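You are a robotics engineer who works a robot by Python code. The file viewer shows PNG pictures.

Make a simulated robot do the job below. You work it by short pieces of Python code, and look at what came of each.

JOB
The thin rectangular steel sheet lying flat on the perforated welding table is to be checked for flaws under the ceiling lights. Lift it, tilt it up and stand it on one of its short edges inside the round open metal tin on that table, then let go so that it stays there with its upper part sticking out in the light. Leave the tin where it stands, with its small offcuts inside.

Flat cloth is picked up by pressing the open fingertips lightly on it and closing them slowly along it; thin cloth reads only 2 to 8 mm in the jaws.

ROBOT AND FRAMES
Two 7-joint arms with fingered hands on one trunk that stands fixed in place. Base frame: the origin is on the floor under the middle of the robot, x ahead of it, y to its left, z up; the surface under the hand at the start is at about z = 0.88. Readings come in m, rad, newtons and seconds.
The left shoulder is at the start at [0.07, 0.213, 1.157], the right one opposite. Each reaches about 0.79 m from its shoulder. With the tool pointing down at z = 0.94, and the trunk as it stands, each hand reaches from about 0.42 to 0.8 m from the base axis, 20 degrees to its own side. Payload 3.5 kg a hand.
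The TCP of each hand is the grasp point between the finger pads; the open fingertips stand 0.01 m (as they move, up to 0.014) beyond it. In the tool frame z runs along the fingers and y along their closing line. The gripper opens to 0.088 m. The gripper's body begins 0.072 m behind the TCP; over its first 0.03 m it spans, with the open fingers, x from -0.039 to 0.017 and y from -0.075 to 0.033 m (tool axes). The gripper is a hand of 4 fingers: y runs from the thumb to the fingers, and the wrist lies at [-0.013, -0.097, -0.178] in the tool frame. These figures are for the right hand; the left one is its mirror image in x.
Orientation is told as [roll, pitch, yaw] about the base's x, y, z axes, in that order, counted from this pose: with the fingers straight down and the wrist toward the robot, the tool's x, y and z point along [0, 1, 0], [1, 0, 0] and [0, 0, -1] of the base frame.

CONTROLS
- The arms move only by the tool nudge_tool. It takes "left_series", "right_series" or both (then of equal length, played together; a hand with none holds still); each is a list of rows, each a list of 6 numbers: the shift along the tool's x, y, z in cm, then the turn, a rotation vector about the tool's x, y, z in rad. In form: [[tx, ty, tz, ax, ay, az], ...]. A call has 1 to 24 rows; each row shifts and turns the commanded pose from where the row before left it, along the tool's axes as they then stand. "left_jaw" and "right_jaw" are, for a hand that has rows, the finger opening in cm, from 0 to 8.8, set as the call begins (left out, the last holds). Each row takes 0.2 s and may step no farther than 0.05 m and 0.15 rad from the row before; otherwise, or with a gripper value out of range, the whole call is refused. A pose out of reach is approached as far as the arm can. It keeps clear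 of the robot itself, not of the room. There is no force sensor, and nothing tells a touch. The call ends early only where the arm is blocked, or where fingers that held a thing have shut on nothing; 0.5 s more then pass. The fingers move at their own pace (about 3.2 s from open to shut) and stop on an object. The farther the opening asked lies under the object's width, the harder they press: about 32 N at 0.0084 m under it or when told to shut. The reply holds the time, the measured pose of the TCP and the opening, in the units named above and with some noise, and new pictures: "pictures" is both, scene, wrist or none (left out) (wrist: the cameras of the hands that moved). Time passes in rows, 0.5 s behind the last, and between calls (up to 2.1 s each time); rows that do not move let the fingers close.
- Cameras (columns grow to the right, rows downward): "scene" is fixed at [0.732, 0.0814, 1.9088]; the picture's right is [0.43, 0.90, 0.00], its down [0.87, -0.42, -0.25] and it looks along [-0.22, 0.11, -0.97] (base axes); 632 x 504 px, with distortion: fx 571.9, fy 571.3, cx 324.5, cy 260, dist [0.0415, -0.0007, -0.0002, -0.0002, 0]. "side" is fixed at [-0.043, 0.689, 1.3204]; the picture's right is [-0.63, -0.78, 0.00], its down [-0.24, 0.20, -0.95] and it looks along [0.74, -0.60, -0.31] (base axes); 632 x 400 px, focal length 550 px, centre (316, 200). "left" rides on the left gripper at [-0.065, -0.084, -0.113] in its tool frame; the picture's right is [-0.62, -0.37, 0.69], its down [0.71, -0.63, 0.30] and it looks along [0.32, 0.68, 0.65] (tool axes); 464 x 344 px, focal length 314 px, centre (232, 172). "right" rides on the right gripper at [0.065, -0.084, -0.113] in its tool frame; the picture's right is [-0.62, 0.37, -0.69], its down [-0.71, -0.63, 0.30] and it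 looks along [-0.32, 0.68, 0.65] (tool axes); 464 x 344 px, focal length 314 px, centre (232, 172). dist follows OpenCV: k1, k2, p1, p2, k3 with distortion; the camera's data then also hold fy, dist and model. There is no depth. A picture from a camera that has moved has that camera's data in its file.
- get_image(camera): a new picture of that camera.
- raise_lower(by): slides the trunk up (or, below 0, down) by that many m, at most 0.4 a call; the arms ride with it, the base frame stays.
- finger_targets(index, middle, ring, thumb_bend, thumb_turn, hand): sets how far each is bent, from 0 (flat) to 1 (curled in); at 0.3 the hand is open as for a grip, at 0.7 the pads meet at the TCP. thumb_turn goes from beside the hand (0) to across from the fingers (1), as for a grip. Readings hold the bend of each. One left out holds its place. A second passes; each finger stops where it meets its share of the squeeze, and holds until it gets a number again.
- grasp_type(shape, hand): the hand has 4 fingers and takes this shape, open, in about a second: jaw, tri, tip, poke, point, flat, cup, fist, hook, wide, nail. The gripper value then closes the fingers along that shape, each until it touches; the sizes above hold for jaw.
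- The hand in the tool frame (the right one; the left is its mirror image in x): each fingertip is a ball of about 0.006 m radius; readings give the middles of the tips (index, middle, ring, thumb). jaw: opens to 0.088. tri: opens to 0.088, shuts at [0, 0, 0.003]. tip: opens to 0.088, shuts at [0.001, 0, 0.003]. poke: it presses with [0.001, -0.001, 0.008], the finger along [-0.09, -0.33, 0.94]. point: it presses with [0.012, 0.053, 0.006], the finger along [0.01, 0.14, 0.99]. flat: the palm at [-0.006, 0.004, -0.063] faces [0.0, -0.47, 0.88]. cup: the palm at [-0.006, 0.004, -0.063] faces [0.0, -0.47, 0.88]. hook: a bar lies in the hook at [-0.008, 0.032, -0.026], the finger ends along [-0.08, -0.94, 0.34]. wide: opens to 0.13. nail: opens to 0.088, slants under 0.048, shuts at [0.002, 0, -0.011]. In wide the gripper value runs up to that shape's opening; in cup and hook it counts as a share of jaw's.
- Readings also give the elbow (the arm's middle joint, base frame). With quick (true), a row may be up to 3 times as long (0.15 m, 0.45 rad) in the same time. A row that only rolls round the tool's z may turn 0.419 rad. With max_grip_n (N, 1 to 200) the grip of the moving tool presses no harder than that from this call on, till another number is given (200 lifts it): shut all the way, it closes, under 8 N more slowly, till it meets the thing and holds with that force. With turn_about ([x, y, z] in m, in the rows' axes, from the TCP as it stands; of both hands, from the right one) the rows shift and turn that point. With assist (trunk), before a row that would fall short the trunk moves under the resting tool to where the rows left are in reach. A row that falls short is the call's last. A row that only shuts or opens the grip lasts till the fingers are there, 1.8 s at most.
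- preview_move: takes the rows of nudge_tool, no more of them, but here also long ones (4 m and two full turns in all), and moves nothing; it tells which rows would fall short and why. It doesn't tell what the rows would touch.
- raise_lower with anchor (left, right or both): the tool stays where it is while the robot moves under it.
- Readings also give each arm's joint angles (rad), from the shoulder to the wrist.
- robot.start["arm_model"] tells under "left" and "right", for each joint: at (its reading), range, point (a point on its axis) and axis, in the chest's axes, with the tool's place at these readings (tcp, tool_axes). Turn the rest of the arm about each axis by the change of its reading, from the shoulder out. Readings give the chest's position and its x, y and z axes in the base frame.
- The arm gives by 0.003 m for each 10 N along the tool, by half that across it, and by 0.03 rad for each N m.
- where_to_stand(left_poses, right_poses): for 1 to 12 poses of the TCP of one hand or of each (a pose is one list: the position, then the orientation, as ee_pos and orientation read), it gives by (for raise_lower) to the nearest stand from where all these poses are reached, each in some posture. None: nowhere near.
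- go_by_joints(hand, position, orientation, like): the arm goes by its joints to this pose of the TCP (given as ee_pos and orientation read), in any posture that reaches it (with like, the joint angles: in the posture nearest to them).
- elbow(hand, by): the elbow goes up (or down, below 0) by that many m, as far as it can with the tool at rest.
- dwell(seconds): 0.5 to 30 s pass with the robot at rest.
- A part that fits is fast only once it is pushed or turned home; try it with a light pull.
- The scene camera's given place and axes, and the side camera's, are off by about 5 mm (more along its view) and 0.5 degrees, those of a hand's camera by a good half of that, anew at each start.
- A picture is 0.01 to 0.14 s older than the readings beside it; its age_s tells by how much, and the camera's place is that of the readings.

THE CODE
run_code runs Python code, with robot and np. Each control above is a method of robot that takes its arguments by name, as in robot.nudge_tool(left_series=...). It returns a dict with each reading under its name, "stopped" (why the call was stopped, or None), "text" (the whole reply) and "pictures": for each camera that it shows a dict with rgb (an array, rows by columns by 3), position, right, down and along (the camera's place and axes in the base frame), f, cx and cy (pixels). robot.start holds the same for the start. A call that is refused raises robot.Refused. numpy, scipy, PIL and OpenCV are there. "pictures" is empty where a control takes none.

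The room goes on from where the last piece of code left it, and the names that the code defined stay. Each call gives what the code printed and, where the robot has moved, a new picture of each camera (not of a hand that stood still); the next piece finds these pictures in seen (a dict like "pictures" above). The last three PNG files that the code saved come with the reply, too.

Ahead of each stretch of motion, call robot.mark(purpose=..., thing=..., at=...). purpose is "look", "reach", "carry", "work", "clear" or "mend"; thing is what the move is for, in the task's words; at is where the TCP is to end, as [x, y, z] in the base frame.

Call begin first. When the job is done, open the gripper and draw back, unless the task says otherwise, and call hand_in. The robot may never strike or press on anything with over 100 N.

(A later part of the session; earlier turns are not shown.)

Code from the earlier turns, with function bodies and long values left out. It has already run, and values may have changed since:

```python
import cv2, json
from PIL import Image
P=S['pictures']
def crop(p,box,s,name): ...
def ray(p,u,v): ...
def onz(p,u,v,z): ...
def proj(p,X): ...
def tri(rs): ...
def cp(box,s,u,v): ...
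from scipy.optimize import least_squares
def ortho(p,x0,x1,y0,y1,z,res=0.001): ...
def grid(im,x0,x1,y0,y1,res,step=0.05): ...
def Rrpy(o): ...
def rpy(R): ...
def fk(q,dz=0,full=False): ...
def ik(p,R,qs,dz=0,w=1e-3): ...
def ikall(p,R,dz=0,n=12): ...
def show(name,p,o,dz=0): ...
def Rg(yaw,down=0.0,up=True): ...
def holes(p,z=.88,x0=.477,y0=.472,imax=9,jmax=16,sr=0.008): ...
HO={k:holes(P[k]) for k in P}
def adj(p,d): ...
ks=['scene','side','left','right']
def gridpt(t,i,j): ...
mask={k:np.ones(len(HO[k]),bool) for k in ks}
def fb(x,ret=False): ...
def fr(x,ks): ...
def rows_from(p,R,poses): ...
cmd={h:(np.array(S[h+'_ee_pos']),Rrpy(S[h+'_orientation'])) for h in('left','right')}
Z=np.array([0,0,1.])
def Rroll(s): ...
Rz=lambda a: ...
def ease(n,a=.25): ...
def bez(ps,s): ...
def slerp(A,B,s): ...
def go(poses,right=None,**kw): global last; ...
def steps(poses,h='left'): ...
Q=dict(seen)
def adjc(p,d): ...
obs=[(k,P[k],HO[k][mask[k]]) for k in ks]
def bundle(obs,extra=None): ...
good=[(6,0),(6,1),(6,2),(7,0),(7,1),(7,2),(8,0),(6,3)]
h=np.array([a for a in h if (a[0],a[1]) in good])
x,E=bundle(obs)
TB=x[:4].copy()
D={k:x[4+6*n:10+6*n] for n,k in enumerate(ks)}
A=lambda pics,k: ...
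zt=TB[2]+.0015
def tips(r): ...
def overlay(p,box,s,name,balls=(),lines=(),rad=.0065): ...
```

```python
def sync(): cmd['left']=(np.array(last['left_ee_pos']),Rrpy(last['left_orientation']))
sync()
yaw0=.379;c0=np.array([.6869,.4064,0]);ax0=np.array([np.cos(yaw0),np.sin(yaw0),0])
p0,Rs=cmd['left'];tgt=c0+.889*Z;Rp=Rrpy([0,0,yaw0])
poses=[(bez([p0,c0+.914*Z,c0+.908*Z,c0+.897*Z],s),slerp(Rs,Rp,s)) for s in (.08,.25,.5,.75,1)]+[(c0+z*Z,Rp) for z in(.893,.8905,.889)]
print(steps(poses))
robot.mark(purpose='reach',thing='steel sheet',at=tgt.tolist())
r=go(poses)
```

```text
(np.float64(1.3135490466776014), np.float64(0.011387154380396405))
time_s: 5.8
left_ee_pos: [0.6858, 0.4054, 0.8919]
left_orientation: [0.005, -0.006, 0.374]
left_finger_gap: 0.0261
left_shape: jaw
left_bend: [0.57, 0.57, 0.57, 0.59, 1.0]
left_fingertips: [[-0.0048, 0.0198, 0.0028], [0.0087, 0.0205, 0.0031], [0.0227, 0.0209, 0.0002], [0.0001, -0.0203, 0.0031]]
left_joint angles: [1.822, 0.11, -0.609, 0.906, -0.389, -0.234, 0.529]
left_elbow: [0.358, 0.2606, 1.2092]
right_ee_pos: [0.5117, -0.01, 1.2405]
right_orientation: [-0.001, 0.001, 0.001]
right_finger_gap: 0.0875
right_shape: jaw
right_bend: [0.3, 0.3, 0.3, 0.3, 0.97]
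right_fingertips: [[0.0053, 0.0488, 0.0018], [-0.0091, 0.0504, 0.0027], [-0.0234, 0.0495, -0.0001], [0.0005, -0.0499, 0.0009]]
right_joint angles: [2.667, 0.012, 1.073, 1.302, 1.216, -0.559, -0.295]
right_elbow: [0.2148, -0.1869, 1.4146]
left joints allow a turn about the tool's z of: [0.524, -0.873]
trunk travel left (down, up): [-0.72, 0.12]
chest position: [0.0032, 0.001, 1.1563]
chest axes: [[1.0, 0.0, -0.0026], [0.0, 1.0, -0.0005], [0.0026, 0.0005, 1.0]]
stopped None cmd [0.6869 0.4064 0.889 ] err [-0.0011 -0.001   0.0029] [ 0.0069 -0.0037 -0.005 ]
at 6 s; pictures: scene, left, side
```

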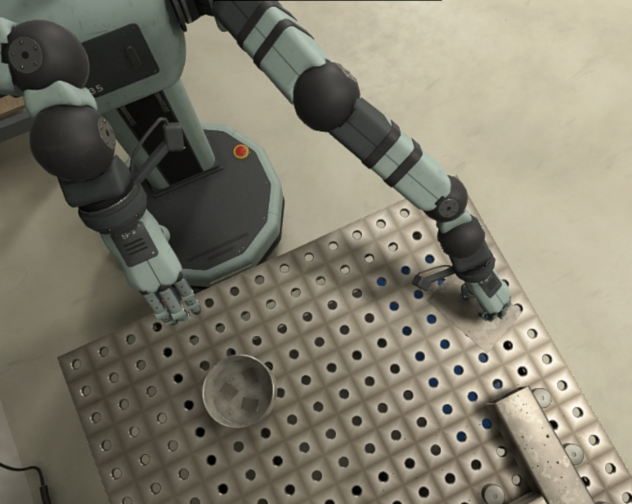

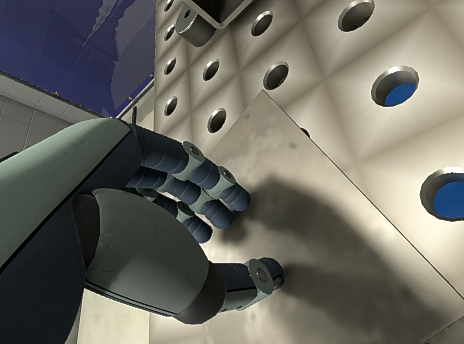

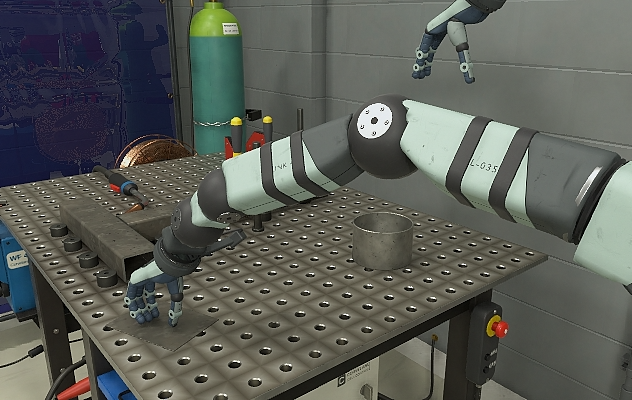

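```python
Q1=dict(seen);r1=last
p0,Rs=cmd['left']
yaw1=-.15;ax1=np.array([np.cos(yaw1),np.sin(yaw1),0])
cend=np.array([.4493+.026,.412,.8882])
f1=.7
def dpose(s): 
    k=min(1,s/.04)
    p=p0+(cend-p0)*s;p[2]=.889-.0008*k
    return p,Rrpy([0,.022*k,yaw0+(yaw1-yaw0)*min(1,s/.9)])
poses=[dpose(f1*s) for s in ease(14)]
print(steps(poses))
robot.mark(purpose='work',thing='steel sheet',at=poses[-1][0].tolist())
r=go(poses)
```

```text
(np.float64(1.4111605940580385), np.float64(0.039185185185185226))
time_s: 9.1
left_ee_pos: [0.5378, 0.4089, 0.8899]
left_orientation: [0.007, 0.009, -0.031]
left_finger_gap: 0.0284
left_shape: jaw
left_bend: [0.56, 0.57, 0.57, 0.57, 1.0]
left_fingertips: [[-0.0049, 0.0204, 0.0033], [0.0087, 0.0205, 0.0031], [0.0227, 0.0209, 0.0002], [0.0, -0.0206, 0.0028]]
left_joint angles: [2.035, 0.091, -0.827, 1.618, -0.862, 0.204, -0.161]
left_elbow: [0.3394, 0.2611, 1.2678]
right_ee_pos: [0.5136, -0.0094, 1.241]
right_orientation: [-0.001, 0.001, 0.001]
right_finger_gap: 0.0875
right_shape: jaw
right_bend: [0.3, 0.3, 0.3, 0.3, 0.97]
right_fingertips: [[0.0053, 0.0488, 0.0018], [-0.0091, 0.0504, 0.0027], [-0.0234, 0.0495, -0.0001], [0.0005, -0.0499, 0.0009]]
right_joint angles: [2.665, 0.012, 1.073, 1.3, 1.216, -0.559, -0.297]
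right_elbow: [0.2177, -0.1911, 1.4123]
left joints allow a turn about the tool's z of: [1.047, -2.793]
trunk travel left (down, up): [-0.72, 0.12]
chest position: [0.0035, 0.0011, 1.1565]
chest axes: [[1.0, -0.0001, -0.0029], [0.0001, 1.0, -0.0007], [0.0029, 0.0007, 1.0]]
stopped None cmd [0.5388 0.4103 0.8882] err [-0.001  -0.0014  0.0017] [ 0.0066 -0.0132  0.0013]
at 9 s; pictures: scene, left, side
```

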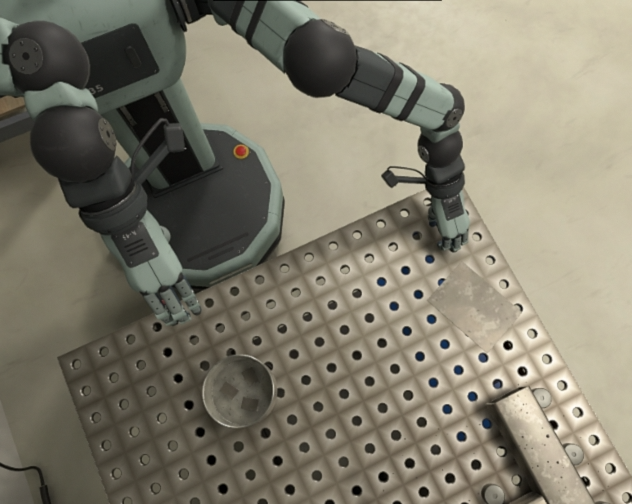

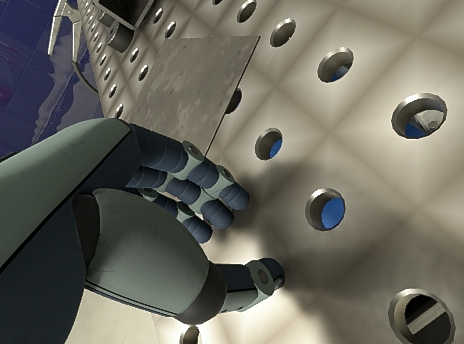

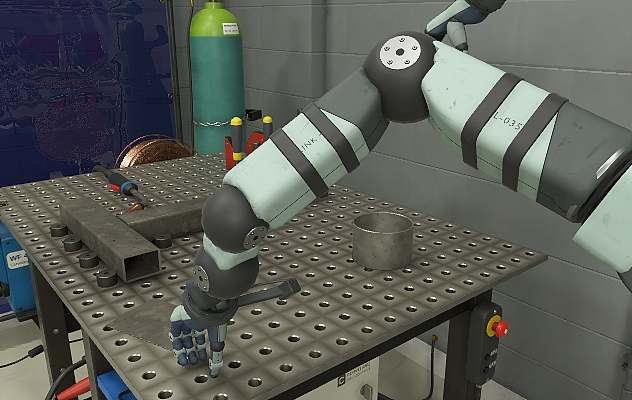

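```python
Q2=dict(seen);r2=last
for qq in (Q1,Q2):
    h=holes(A(qq,'left'),z=TB[2],x0=TB[0],y0=TB[1],sr=.003)
    e=proj(A(qq,'left'),gridpt(TB,h[:,0],h[:,1]))-h[:,2:4];print(np.c_[h,e])
b=(0.42,0.82,0.25,0.53)
Image.fromarray(np.hstack([grid(ortho(A(Q2,k),*b,TB[2]+.0015,.0005),*b,0.0005,.05) for k in('scene','left')])).save('a.png')
crop(Q2['left'],(120,20,310,310),4,'b.png')
crop(Q2['side'],(155,300,245,390),10,'c.png')
```

```text
[[  5.       3.     393.5568  86.0141   0.7264   1.3875  -2.0132]
 [  6.       1.     216.0733 120.1288   0.6582   1.1249  -1.1582]
 [  6.       2.     275.2217  75.7138   0.6498   1.0447  -1.7755]
 [  6.       3.     354.707   15.3645   0.5837   1.6588  -2.4922]
 [  7.       0.     170.1328 105.9213   0.5269   0.9222  -1.0113]
 [  7.       1.     210.5398  69.0132   0.5824   0.8105  -0.579 ]
 [  7.       2.     261.4493  22.7349   0.562    0.8636  -0.4329]
 [  8.       0.     169.5977  65.6463   0.5318   0.8131  -0.6833]]
[[  1.       2.     324.0617 208.5332   0.5296  -0.7182  -1.3919]
 [  1.       3.     416.9194 115.8544   0.7376   0.0239  -2.5639]
 [  2.       2.     267.5156 143.8352   0.6965  -0.1727  -1.6558]
 [  2.       3.     334.4467  65.1978   0.6696  -0.4116  -2.127 ]
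 [  3.       2.     232.7839 100.8217   0.3133  -2.2959  -1.3949]
 [  3.       3.     281.9145  32.5001   0.6159  -0.1085  -1.066 ]
 [  6.       1.     143.0019  72.001    0.4905  -0.0449   0.04  ]
 [  6.       2.     169.6802  29.4016   0.3798   0.2159  -0.2627]
 [  7.       0.     112.2695  90.4088   0.3428  -0.0033   0.2277]
 [  7.       1.     133.97    54.4487   0.4103   0.127    0.1117]
 [  7.       2.     157.4357  15.0798   0.5158   0.465    0.1442]
 [  8.       0.     107.0208  73.5016   0.3139   0.0901   0.2222]]
at 9 s; pictures: a.png, b.png, c.png
```

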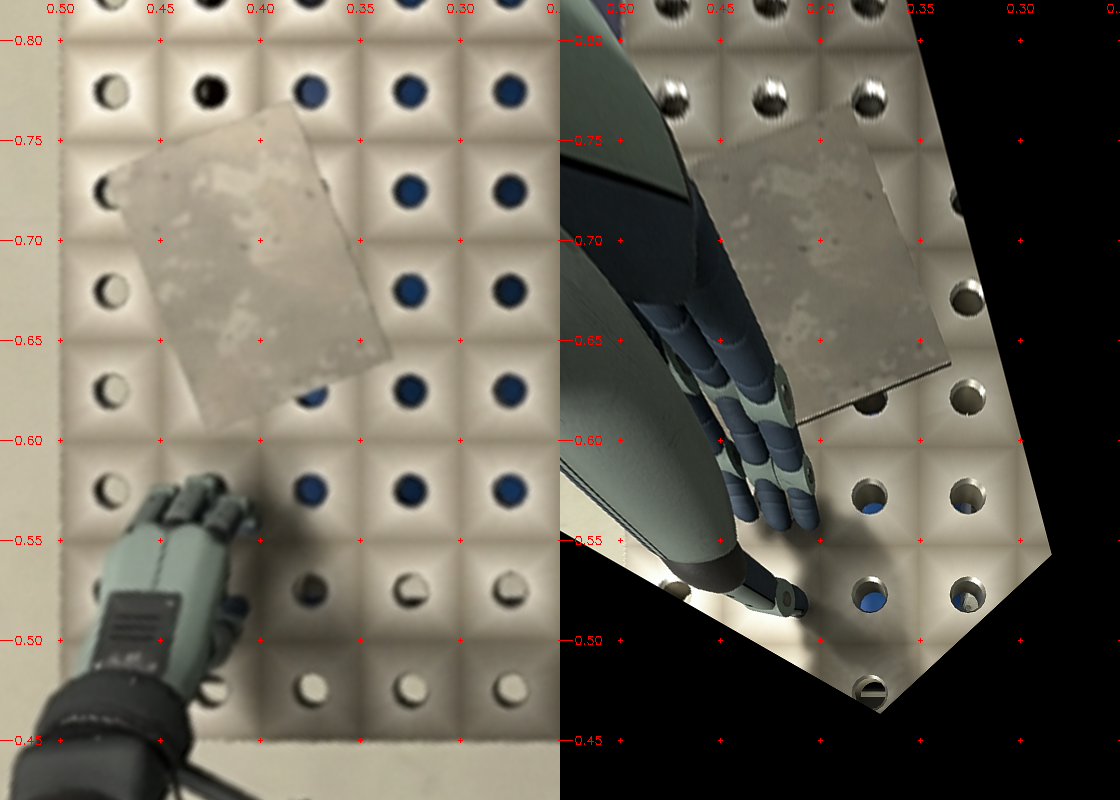

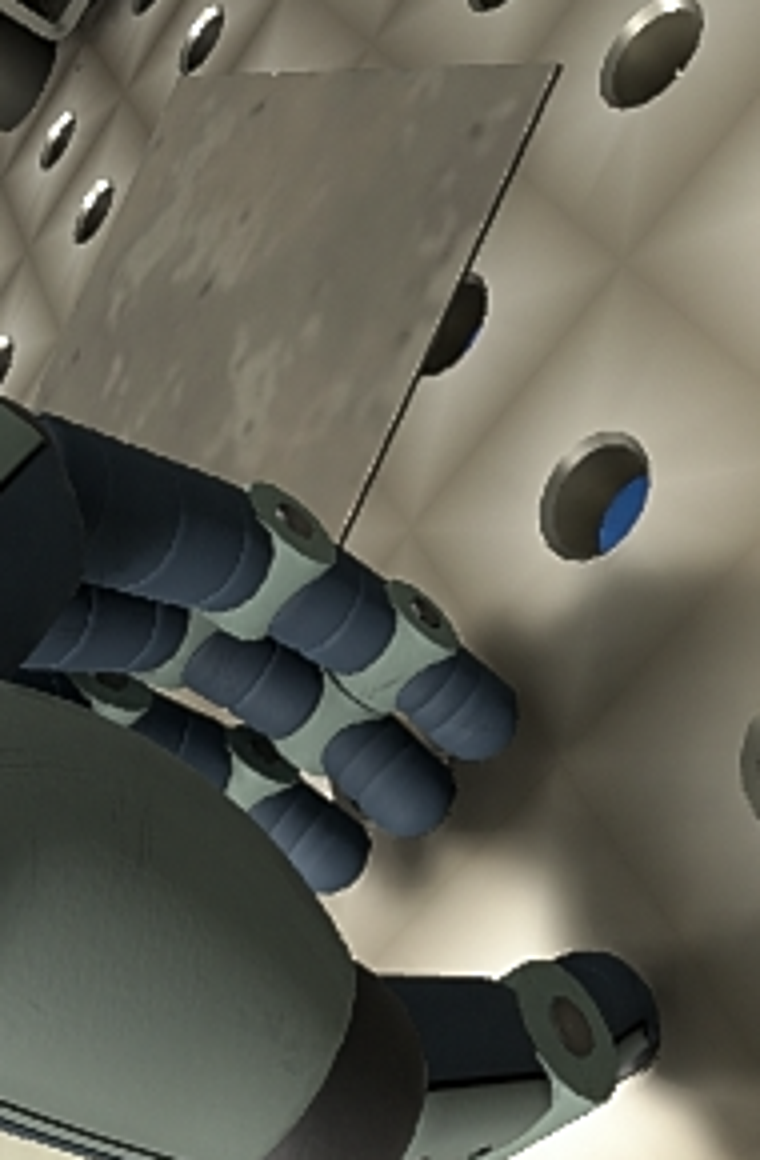

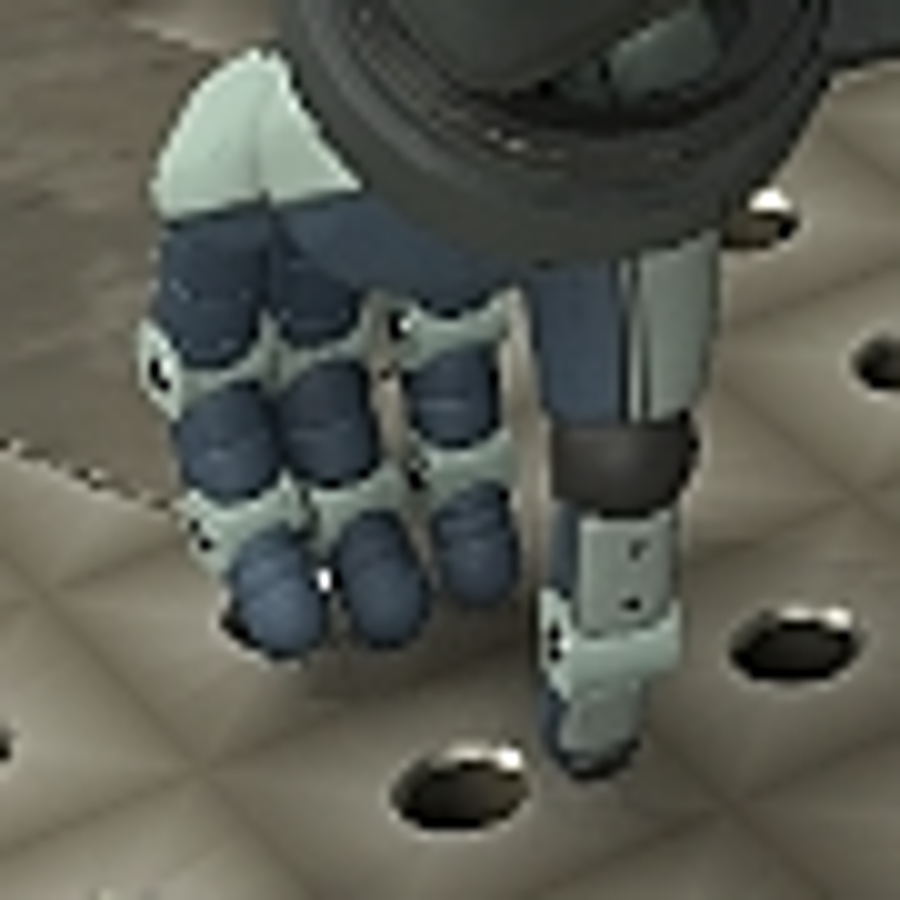

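```python
def reg(p,minscore=.45,sr=.003):
    h=holes(p,z=TB[2],x0=TB[0],y0=TB[1],sr=sr);h=h[h[:,4]>minscore]
    f=lambda d:np.r_[(proj(adjc(p,d),gridpt(TB,h[:,0],h[:,1]))-h[:,2:4]).ravel()/.3,d[:3]/.003,d[3:]/.01]
    s=least_squares(f,np.zeros(6),x_scale=.003,loss='soft_l1');print('reg',len(h),s.x,np.std(s.fun[:-6])*.3)
    return adjc(p,s.x),h
L2,h2=reg(A(Q2,'left'));L1,h1=reg(A(Q1,'left'));L0,h0=reg(A(Q,'left'))
T=tips(r2)
for n,(a,b_) in enumerate(zip([(469,713),(406,790),(324,849)],[(478,562),(383,605),(283,617)])):
    print(tri([ray(L2,*cp((120,20),4,*a)),ray(A(Q2,'side'),*cp((155,300),10,*b_))]),T[n])
print(T[3])
for L,qq,rr in((L0,Q,None),(L1,Q1,r1),(L2,Q2,r2)):
    p=A(qq,'left');M=lambda p:np.stack([p['right'],p['down'],p['along']],1)
    if rr is not None: print((tips(rr)-p['position'])@M(p)@M(L).T+L['position'])
obs+= [('left',Q1['left'],h1),('left',Q2['left'],h2)]
def extra(x):
    r=[]
    for n,(a,b_) in enumerate(zip([(469,713),(406,790),(324,849)],[(478,562),(383,605),(283,617)])):
        r+=[(proj(adjc(Q2['left'],x[16:22]),T[n])[0]-cp((120,20),4,*a))/1.5,(proj(adjc(Q2['side'],x[10:16]),T[n])[0]-cp((155,300),10,*b_))/1.0]
    return np.concatenate(r)
x,E=bundle(obs,extra);print(x[4:].reshape(-1,6))
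crop(Q2['left'],(235,28,275,68),20,'a.png')
```

```text
reg 7 [-0.0008 -0.0016 -0.0008 -0.0053  0.0026  0.002 ] 0.18825579415757196
reg 8 [ 0.0001 -0.0008 -0.0002 -0.0005  0.0026 -0.0006] 0.3158999448824585
reg 6 [-0.0008  0.0004 -0.0014 -0.0018  0.0041 -0.0043] 0.27205332435448176
(array([0.5595, 0.4047, 0.8879]), [0.0001, 0.0001]) [0.558  0.4034 0.8864]
(array([0.5596, 0.4189, 0.8872]), [0.0002, 0.0002]) [0.5585 0.417  0.8867]
(array([0.5608, 0.4327, 0.8906]), [0.0001, 0.0001]) [0.5594 0.4309 0.8897]
[0.5172 0.4096 0.8873]
[[0.7065 0.4073 0.8892]
 [0.7022 0.4202 0.8889]
 [0.6974 0.4333 0.8919]
 [0.6673 0.3972 0.8888]]
[[0.558  0.4029 0.8875]
 [0.5585 0.4165 0.8878]
 [0.5594 0.4304 0.8908]
 [0.5172 0.409  0.8887]]
table [0.4736 0.4742 0.88   0.0005] [0.0007 0.0005 0.0007 0.0018] [np.float64(0.17), np.float64(0.11), np.float64(0.15), np.float64(0.23), np.float64(0.13), np.float64(0.31), np.float64(0.24)]
[[ 0.0001 -0.0051  0.004   0.0004  0.0014 -0.0013]
 [-0.0005 -0.004  -0.0009 -0.0034 -0.0021 -0.0006]
 [ 0.0017 -0.0019  0.0066 -0.0042  0.0062 -0.0027]
 [-0.0004  0.0024 -0.0002 -0.0024  0.0007  0.0012]
 [ 0.     -0.      0.      0.      0.     -0.    ]
 [-0.     -0.     -0.     -0.     -0.      0.    ]
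 [-0.0002 -0.0003  0.0004  0.001   0.0002 -0.0006]
 [-0.      0.0002 -0.     -0.0006  0.0002  0.0003]
 [ 0.0001  0.0007 -0.0001 -0.0014 -0.0004  0.0002]
 [ 0.0004  0.     -0.0002 -0.0001  0.0008  0.0001]
 [-0.0003 -0.0005 -0.     -0.0008  0.0007 -0.0004]]
at 9 s; pictures: a.png
```

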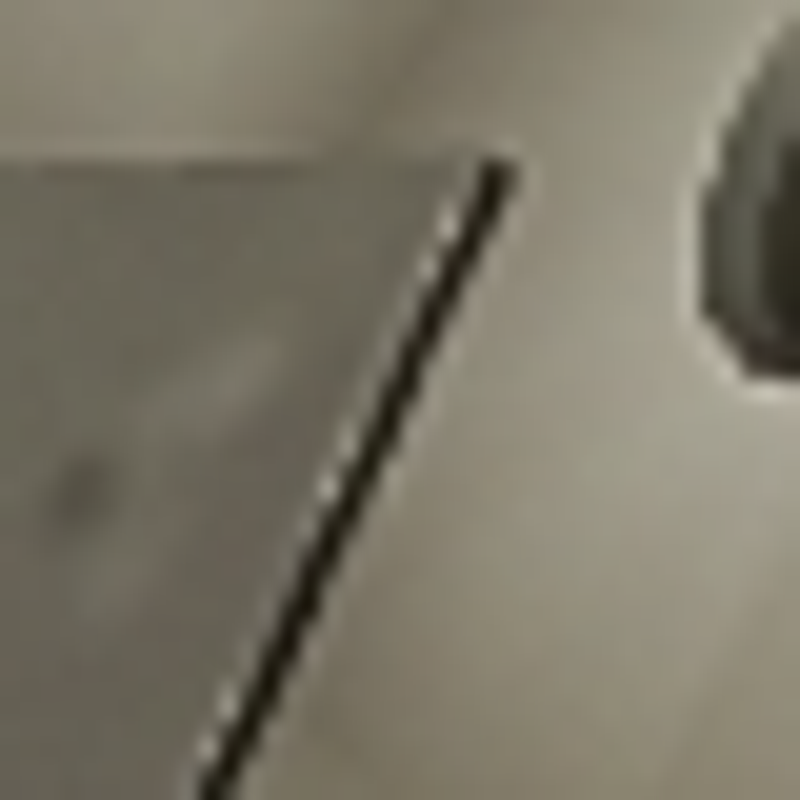

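```python
TB=x[:4].copy();D={k:x[4+6*n:10+6*n] for n,k in enumerate(ks)}
zt=TB[2]+.0015
C4=np.array([onz(A(Q,'side'),*cp((80,265),6,*q),zt) for q in [(563,517),(148,364)]]+[onz(A(Q,'scene'),*cp((410,240),6,*q),zt) for q in [(462,678),(103,362)]])
c0=C4.mean(0)*[1,1,0];print(C4,c0)
p0,Rs=cmd['left'];pc=c0+.013*ax0;Rp=Rrpy([0,.015,yaw0]);tgt=pc+.8848*Z
poses=[(bez([p0,p0+.04*Z,pc+.935*Z-.01*ax0,pc+.897*Z],s),slerp(Rs,Rp,min(1,s*1.15))) for s in np.linspace(0,1,11)[1:]]+[(pc+z*Z,Rp) for z in(.8915,.8875,.8848)]
print(steps(poses))
robot.mark(purpose='mend',thing='steel sheet',at=tgt.tolist())
r=go(poses,left_jaw=7.5)
```

```text
[[0.6025 0.4258 0.8815]
 [0.7319 0.4781 0.8815]
 [0.7691 0.3835 0.8815]
 [0.6402 0.3329 0.8815]] [0.6859 0.4051 0.    ]
(np.float64(2.3037560329597184), np.float64(0.04732286157819218))
time_s: 12.0
left_ee_pos: [0.6993, 0.4098, 0.8895]
left_orientation: [0.01, -0.002, 0.381]
left_finger_gap: 0.0758
left_shape: jaw
left_bend: [0.36, 0.37, 0.36, 0.35, 0.98]
left_fingertips: [[-0.0053, 0.0433, 0.0045], [0.0109, 0.0432, 0.0027], [0.0228, 0.0443, -0.0006], [0.0001, -0.0457, 0.0024]]
left_joint angles: [1.749, 0.148, -0.618, 0.738, -0.403, -0.316, 0.581]
left_elbow: [0.3565, 0.2713, 1.1872]
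right_ee_pos: [0.512, -0.0097, 1.2419]
right_orientation: [-0.001, 0.001, 0.001]
right_finger_gap: 0.0875
right_shape: jaw
right_bend: [0.3, 0.3, 0.3, 0.3, 0.97]
right_fingertips: [[0.0053, 0.0488, 0.0018], [-0.0091, 0.0504, 0.0027], [-0.0234, 0.0495, -0.0001], [0.0005, -0.0499, 0.0009]]
right_joint angles: [2.665, 0.012, 1.073, 1.302, 1.215, -0.557, -0.295]
right_elbow: [0.2177, -0.1911, 1.4123]
left joints allow a turn about the tool's z of: [0.349, -0.698]
trunk travel left (down, up): [-0.72, 0.12]
chest position: [0.0012, 0.0013, 1.1565]
chest axes: [[1.0, 0.0001, -0.0018], [-0.0001, 1.0, -0.0004], [0.0018, 0.0004, 1.0]]
stopped None cmd [0.698  0.4099 0.8848] err [ 0.0013 -0.0001  0.0047] [ 0.0156 -0.0121  0.0019]
at 12 s; pictures: scene, left, side
```

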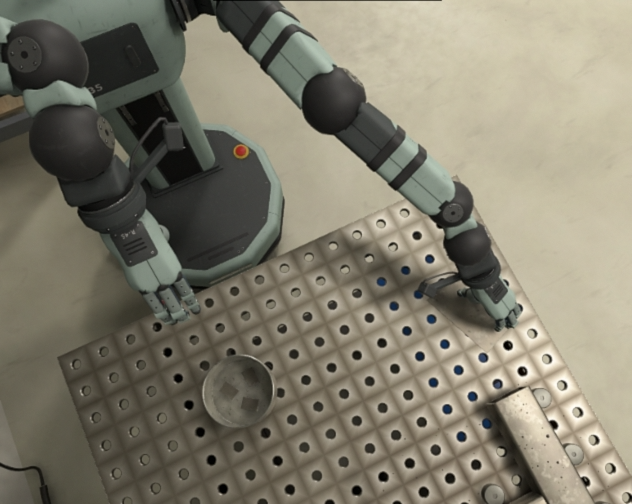

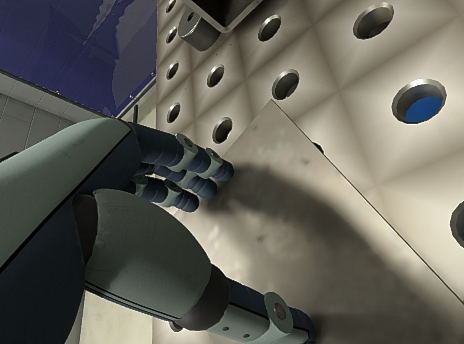

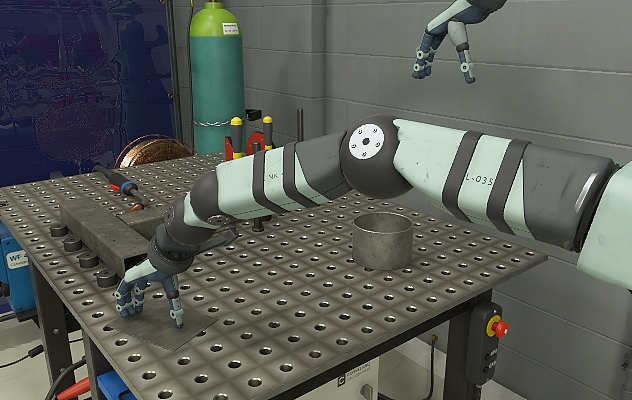

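```python
Q3=dict(seen);r3=last
p0,Rs=cmd['left']
XE=TB[0]-.025
cend=np.array([XE+.026,.412,.8835])+.013*ax1
def dpose(s): 
    k=min(1,s/.02)
    p=p0+(cend-p0)*s;p[2]=.8848-.0015*k
    return p,Rrpy([0,.015+.007*k,yaw0+(yaw1-yaw0)*min(1,s/.9)])
poses=[dpose(s) for s in (.015,.045,.085,.125,.15)]
robot.mark(purpose='work',thing='steel sheet',at=poses[-1][0].tolist())
r=go(poses)
```

```text
time_s: 13.6
left_ee_pos: [0.6698, 0.4107, 0.8903]
left_orientation: [0.006, -0.006, 0.292]
left_finger_gap: 0.0753
left_shape: jaw
left_bend: [0.36, 0.36, 0.36, 0.36, 0.98]
left_fingertips: [[-0.0053, 0.0433, 0.0045], [0.0093, 0.0437, 0.003], [0.0228, 0.0443, -0.0006], [-0.0004, -0.0454, 0.0026]]
left_joint angles: [1.847, 0.099, -0.672, 1.004, -0.482, -0.131, 0.461]
left_elbow: [0.3552, 0.2599, 1.2155]
right_ee_pos: [0.5129, -0.0096, 1.2414]
right_orientation: [-0.001, 0.001, 0.001]
right_finger_gap: 0.0875
right_shape: jaw
right_bend: [0.3, 0.3, 0.3, 0.3, 0.97]
right_fingertips: [[0.0053, 0.0488, 0.0018], [-0.0091, 0.0504, 0.0027], [-0.0234, 0.0495, -0.0001], [0.0005, -0.0499, 0.0009]]
right_joint angles: [2.665, 0.012, 1.073, 1.302, 1.215, -0.559, -0.295]
right_elbow: [0.2177, -0.1911, 1.4123]
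left joints allow a turn about the tool's z of: [0.524, -1.047]
trunk travel left (down, up): [-0.72, 0.12]
chest position: [0.0035, 0.0004, 1.156]
chest axes: [[1.0, 0.0, -0.0026], [0.0, 1.0, -0.0001], [0.0026, 0.0001, 1.0]]
stopped None cmd [0.6664 0.4099 0.8833] err [0.0034 0.0008 0.007 ] [ 0.0138 -0.0251  0.0011]
at 14 s; pictures: scene, left, side
```

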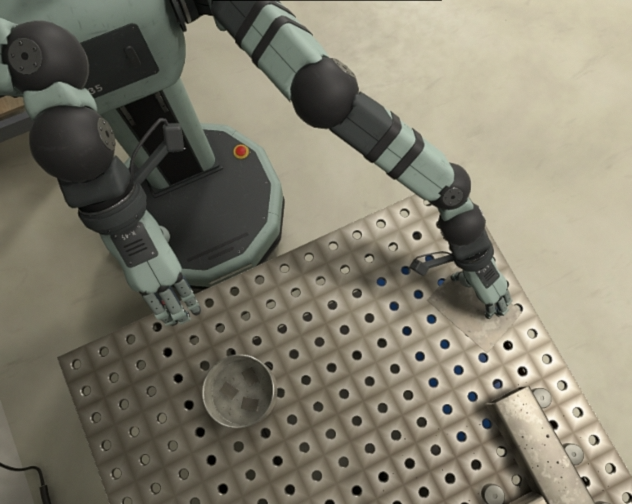

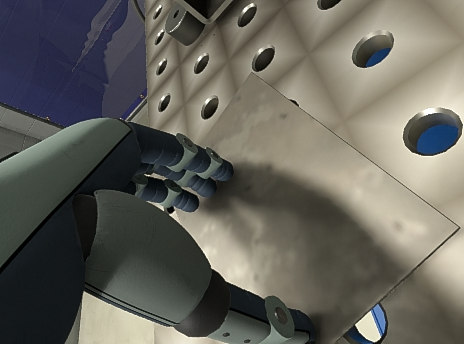

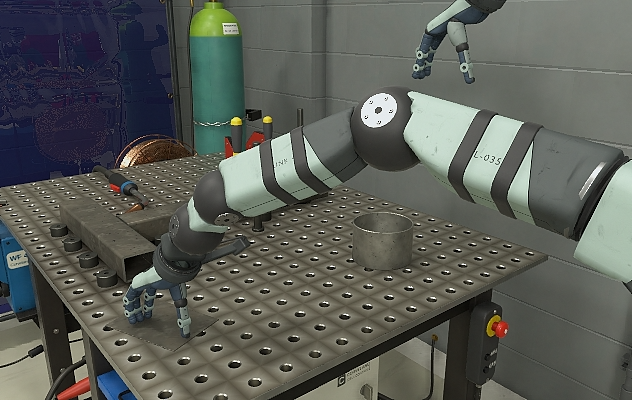

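```python
Q4=dict(seen);r4=last
n0=np.array([-np.sin(yaw0),np.cos(yaw0),0])
p0,Rs=cmd['left'];tgt=c0+.016*ax0-.028*n0+.908*Z;Rp=Rrpy([-.05,-.08,yaw0])
poses=[(bez([p0,p0+.03*Z,tgt+.004*Z-.015*ax0,tgt],s),slerp(Rs,Rp,max(0,(s-.15)/.85))) for s in (.15,.35,.6,.85,1)]
print(steps(poses))
robot.mark(purpose='mend',thing='steel sheet',at=tgt.tolist())
r=go(poses,left_jaw=8.8)
last=robot.finger_targets(index=.2,middle=.13,ring=.2,thumb_bend=.15,thumb_turn=.35,hand='left');print(last['text']);print(tips(last))
```

```text
(np.float64(1.783412777913025), np.float64(0.042019804828213325))
time_s: 15.6
left_ee_pos: [0.7099, 0.3824, 0.909]
left_orientation: [-0.041, -0.083, 0.38]
left_finger_gap: 0.0871
left_shape: jaw
left_bend: [0.32, 0.3, 0.3, 0.3, 0.97]
left_fingertips: [[-0.0045, 0.0456, 0.0031], [0.0097, 0.05, 0.0039], [0.0226, 0.0496, 0.0], [-0.0001, -0.051, 0.0011]]
left_joint angles: [1.838, 0.059, -0.609, 0.918, -0.361, -0.169, 0.59]
left_elbow: [0.3582, 0.2471, 1.2096]
right_ee_pos: [0.5127, -0.0088, 1.2403]
right_orientation: [-0.001, 0.001, 0.001]
right_finger_gap: 0.0875
right_shape: jaw
right_bend: [0.3, 0.3, 0.3, 0.3, 0.97]
right_fingertips: [[0.0053, 0.0488, 0.0018], [-0.0091, 0.0504, 0.0027], [-0.0234, 0.0495, -0.0001], [0.0005, -0.0499, 0.0009]]
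right_joint angles: [2.667, 0.014, 1.075, 1.304, 1.216, -0.559, -0.295]
right_elbow: [0.2144, -0.1875, 1.4159]
left joints allow a turn about the tool's z of: [0.524, -0.873]
trunk travel left (down, up): [-0.72, 0.12]
chest position: [0.0053, 0.0009, 1.1569]
chest axes: [[1.0, 0.0, -0.0037], [0.0, 1.0, -0.001], [0.0037, 0.001, 1.0]]
stopped None cmd [0.7112 0.385  0.908 ] err [-0.0013 -0.0026  0.001 ] [0.0094 0.0005 0.0017]
time_s: 16.9
left_ee_pos: [0.7099, 0.3826, 0.909]
left_orientation: [-0.041, -0.083, 0.38]
left_finger_gap: 0.1125
left_shape: fingers
left_bend: [0.21, 0.13, 0.2, 0.22, 0.53]
left_fingertips: [[-0.0064, 0.0597, -0.0023], [0.0087, 0.0727, -0.0035], [0.0239, 0.0616, -0.0039], [-0.0559, -0.0568, -0.0193]]
left_joint angles: [1.838, 0.059, -0.609, 0.918, -0.361, -0.169, 0.59]
left_elbow: [0.3582, 0.2471, 1.2096]
right_ee_pos: [0.5127, -0.0087, 1.2402]
right_orientation: [-0.001, 0.001, 0.001]
right_finger_gap: 0.0875
right_shape: jaw
right_bend: [0.3, 0.3, 0.3, 0.3, 0.97]
right_fingertips: [[0.0053, 0.0488, 0.0018], [-0.0091, 0.0504, 0.0027], [-0.0234, 0.0495, -0.0001], [0.0005, -0.0499, 0.0009]]
right_joint angles: [2.667, 0.014, 1.075, 1.304, 1.216, -0.559, -0.295]
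right_elbow: [0.2144, -0.1875, 1.4159]
trunk travel left (down, up): [-0.72, 0.12]
chest position: [0.0053, 0.0009, 1.1569]
chest axes: [[1.0, 0.0, -0.0037], [0.0, 1.0, -0.001], [0.0037, 0.001, 1.0]]
[[0.7673 0.3987 0.9165]
 [0.7737 0.4176 0.9182]
 [0.7578 0.4276 0.917 ]
 [0.6761 0.3098 0.9258]]
at 17 s; pictures: scene, left, side
```

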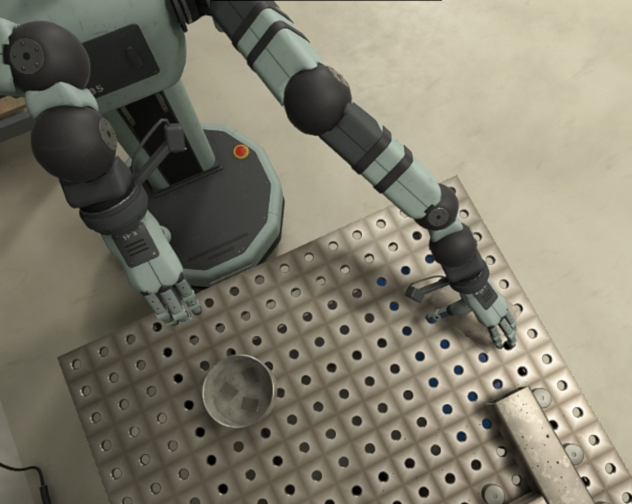

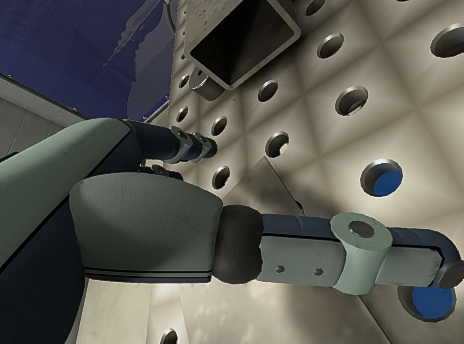

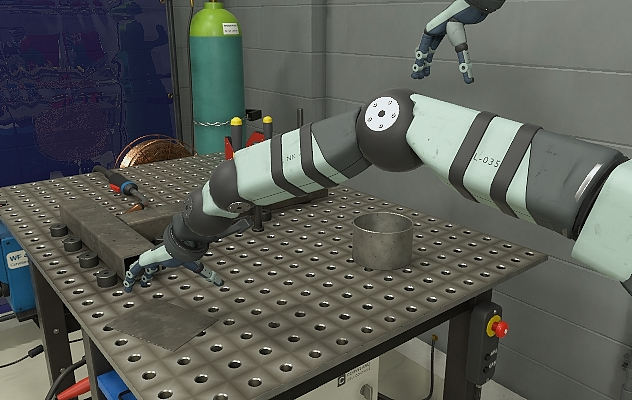

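```python
mF=np.array([.0088,.0607,-.003]);bias=np.array([-.0008,-.002,0])
Ld=.215
ss=np.linspace(0,.24,241);psi=yaw0+(-.12-yaw0)*ss/Ld
com=c0+np.cumsum(np.stack([-np.cos(psi-.15),-np.sin(psi-.15),0*psi],1)*.001,0)
def fpose(s,z=.8815):
    if s<0: ps=yaw0;c=c0-s*ax0
    else: ps=np.interp(s,ss,psi);c=np.array([np.interp(s,ss,com[:,i]) for i in range(3)])
    a=np.array([np.cos(ps),np.sin(ps),0]);n=np.array([-a[1],a[0],0])
    R=Rrpy([-.058,-.055,ps+.04*np.clip(s/.05,0,1)])
    return c+.074*a-.021*n+z*Z-R@mF-bias,R
p0,Rs=cmd['left']
poses=[(fpose(-.003,.909)[0],slerp(Rs,fpose(0)[1],.5)),fpose(-.006,.899),fpose(-.007,.890),fpose(-.007,.8845),fpose(-.0065,.8818)]+[fpose(s) for s in(-.003,.003,.011,.02,.028,.033)]
print(steps(poses),poses[0][0],poses[4][0],com[215])
robot.mark(purpose='work',thing='steel sheet',at=poses[-1][0].tolist())
r=go(poses);print(tips(last))
```

```text
(np.float64(1.0440306508910535), np.float64(0.01368837209302323)) [0.7132 0.3854 0.9032] [0.7164 0.3866 0.876 ] [0.4722 0.4095 0.    ]
time_s: 19.6
left_ee_pos: [0.6743, 0.3734, 0.8779]
left_orientation: [-0.047, -0.064, 0.328]
left_finger_gap: 0.1203
left_shape: fingers
left_bend: [0.19, 0.13, 0.19, 0.17, 0.38]
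left_fingertips: [[-0.0068, 0.0617, -0.0043], [0.0089, 0.0738, -0.0039], [0.0242, 0.0635, -0.0039], [-0.0723, -0.0514, -0.0344]]
left_joint angles: [1.854, 0.0, -0.648, 1.134, -0.417, 0.009, 0.543]
left_elbow: [0.3593, 0.2313, 1.2173]
right_ee_pos: [0.5125, -0.009, 1.2402]
right_orientation: [-0.001, 0.001, 0.001]
right_finger_gap: 0.0875
right_shape: jaw
right_bend: [0.3, 0.3, 0.3, 0.3, 0.97]
right_fingertips: [[0.0053, 0.0488, 0.0018], [-0.0091, 0.0504, 0.0027], [-0.0234, 0.0495, -0.0001], [0.0005, -0.0499, 0.0009]]
right_joint angles: [2.667, 0.012, 1.073, 1.3, 1.216, -0.56, -0.297]
right_elbow: [0.2144, -0.1875, 1.4159]
left joints allow a turn about the tool's z of: [0.698, -1.222]
trunk travel left (down, up): [-0.72, 0.12]
chest position: [0.0049, 0.0007, 1.1564]
chest axes: [[1.0, 0.0, -0.0034], [0.0, 1.0, -0.0008], [0.0034, 0.0008, 1.0]]
stopped None cmd [0.6759 0.3746 0.8757] err [-0.0016 -0.0012  0.0022] [ 0.0133 -0.005  -0.0002]
[[0.7344 0.3869 0.8865]
 [0.7409 0.4056 0.8861]
 [0.7263 0.4168 0.8847]
 [0.6462 0.2893 0.9123]]
at 20 s; pictures: scene, left, side
```

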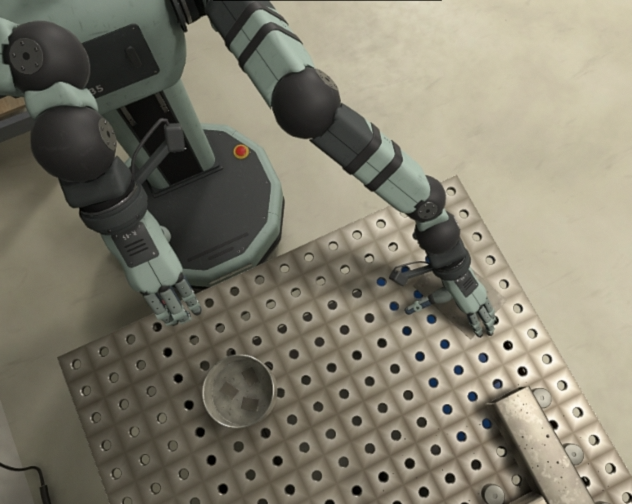

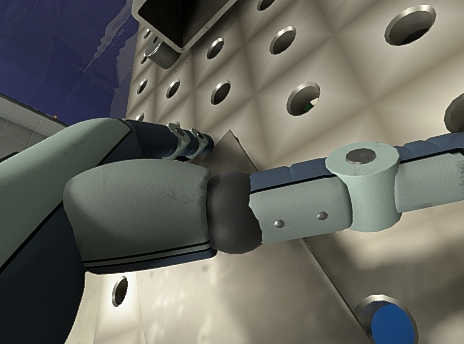

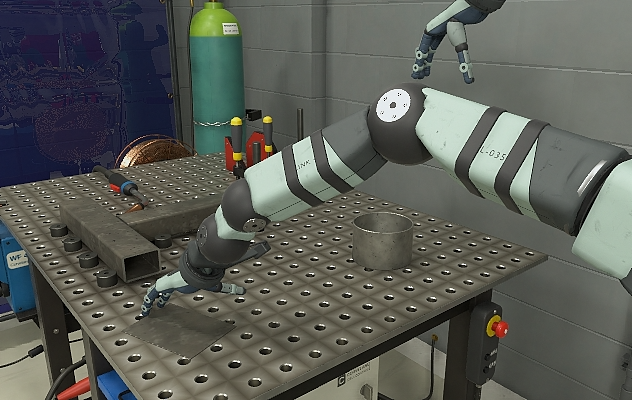

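```python
Q5=dict(seen)
def rect(c,ps,z=.8815):
    a=np.array([np.cos(ps),np.sin(ps),0]);n=np.array([-a[1],a[0],0]);c=np.array([c[0],c[1],z])
    return [c+i*.07*a+j*.05*n for i,j in((-1,1),(1,1),(1,-1),(-1,-1),(-1,1))]
overlay(A(Q5,'side'),(100,260,260,380),6,'a.png',tips(last),[rect(com[33],psi[33])],.006)
overlay(A(Q5,'left'),(100,60,464,344),2.6,'b.png',tips(last),[rect(com[33],psi[33])],.006)
```

```text
at 20 s; pictures: a.png, b.png
```

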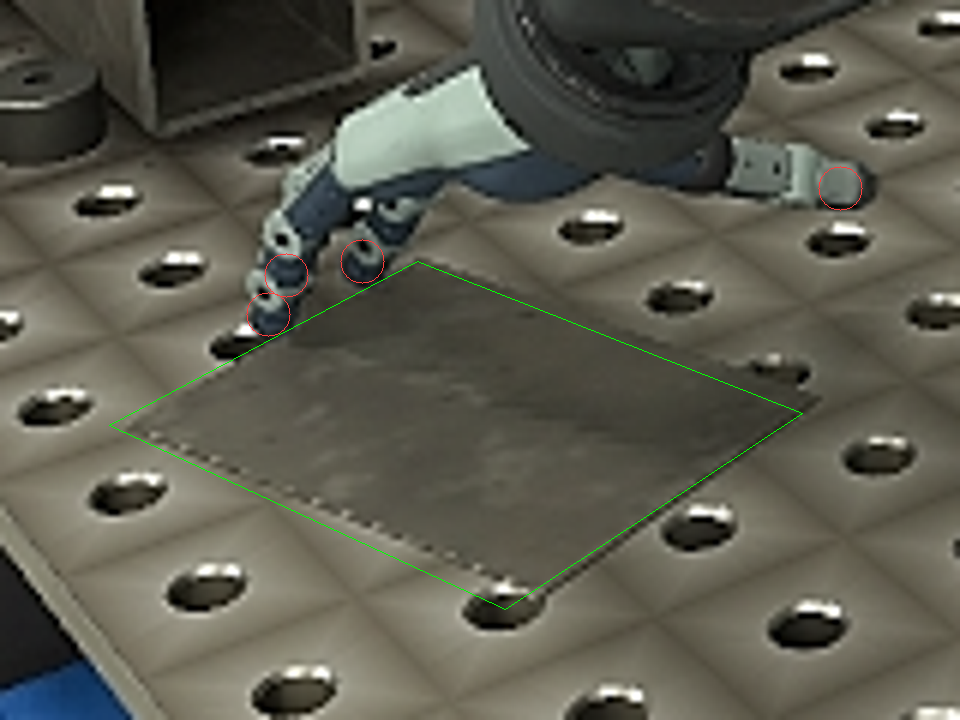

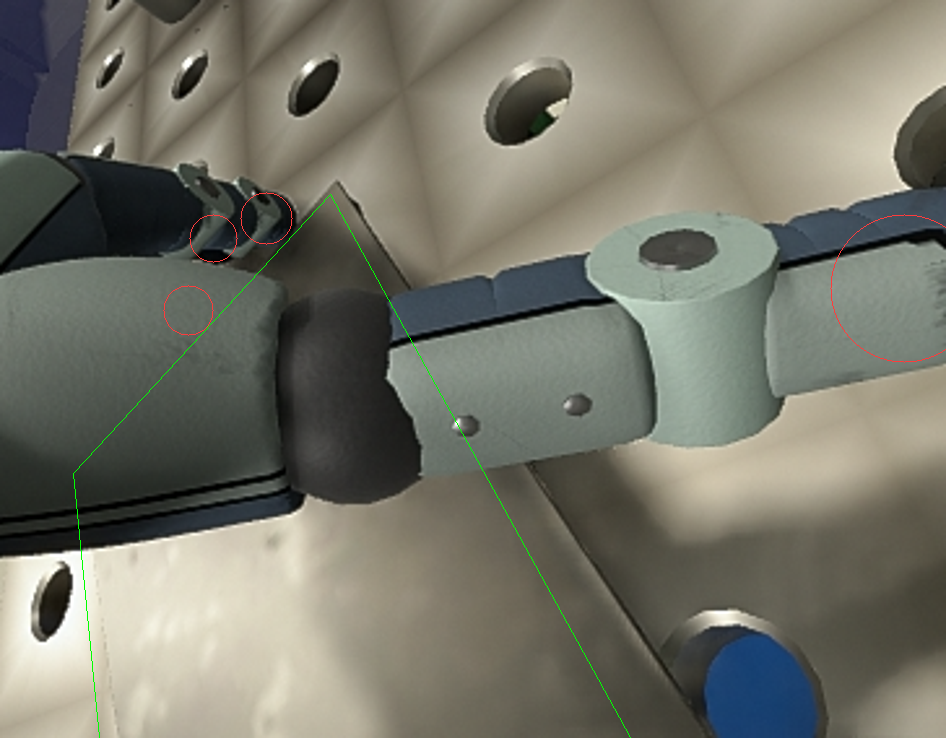

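```python
def fitrect(pts):
    # pts: (kind,index,xy): corner k or edge k (corner k to k+1)
    def f(x):
        R=np.array(rect(x[:2],x[2]))[:,:2];r=[]
        for kind,k,p in pts:
            if kind=='c': r+=list(R[k]-p[:2])
            else:
                d=R[k+1]-R[k];d/=np.linalg.norm(d);r.append(d[0]*(p[1]-R[k][1])-d[1]*(p[0]-R[k][0]))
        return r
    s=least_squares(f,[np.mean([p[2][0] for p in pts]),.4,.1]);print('rect',s.x,'res',s.fun);return s.x
sv=lambda *q:onz(A(Q5,'side'),*cp((100,260),6,*q),.8815);lv=lambda *q:onz(A(Q5,'left'),*cp((100,60),2.6,*q),.8815)
X=fitrect([('c',0,sv(530,597)),('c',1,sv(120,418)),('c',3,sv(820,397)),('c',2,lv(335,181)),('e',2,lv(700,730)),('e',0,lv(105,660))])
a=np.array([np.cos(X[2]),np.sin(X[2])]);n=np.array([-a[1],a[0]])
print([( (t[:2]-X[:2])@a-.07,(t[:2]-X[:2])@n) for t in tips(last)[:3]])
g={k:robot.get_image(camera=k) for k in ('side','left','scene')}
print(g['side'].keys())
G={k:g[k]['pictures'][k] for k in g}
crop(G['side'],(110,280,245,370),8,'a.png');crop(G['left'],(150,100,270,190),8,'b.png');crop(G['scene'],(410,240,520,350),8,'c.png')
```

```text
rect [0.6547 0.3937 0.3317] res [ 0.0008 -0.0008 -0.0013 -0.0003  0.0005  0.0011  0.0003 -0.0008  0.001   0.0001]
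[(np.float64(0.0031486763526961115), np.float64(-0.032369437978580086)), (np.float64(0.015354426064467463), np.float64(-0.0167505595828612)), (np.float64(0.005178025026144409), np.float64(-0.0014297510849843283))]
dict_keys(['stopped', 'text', 'taken', 'pictures'])
at 20 s; pictures: a.png, b.png, c.png
```

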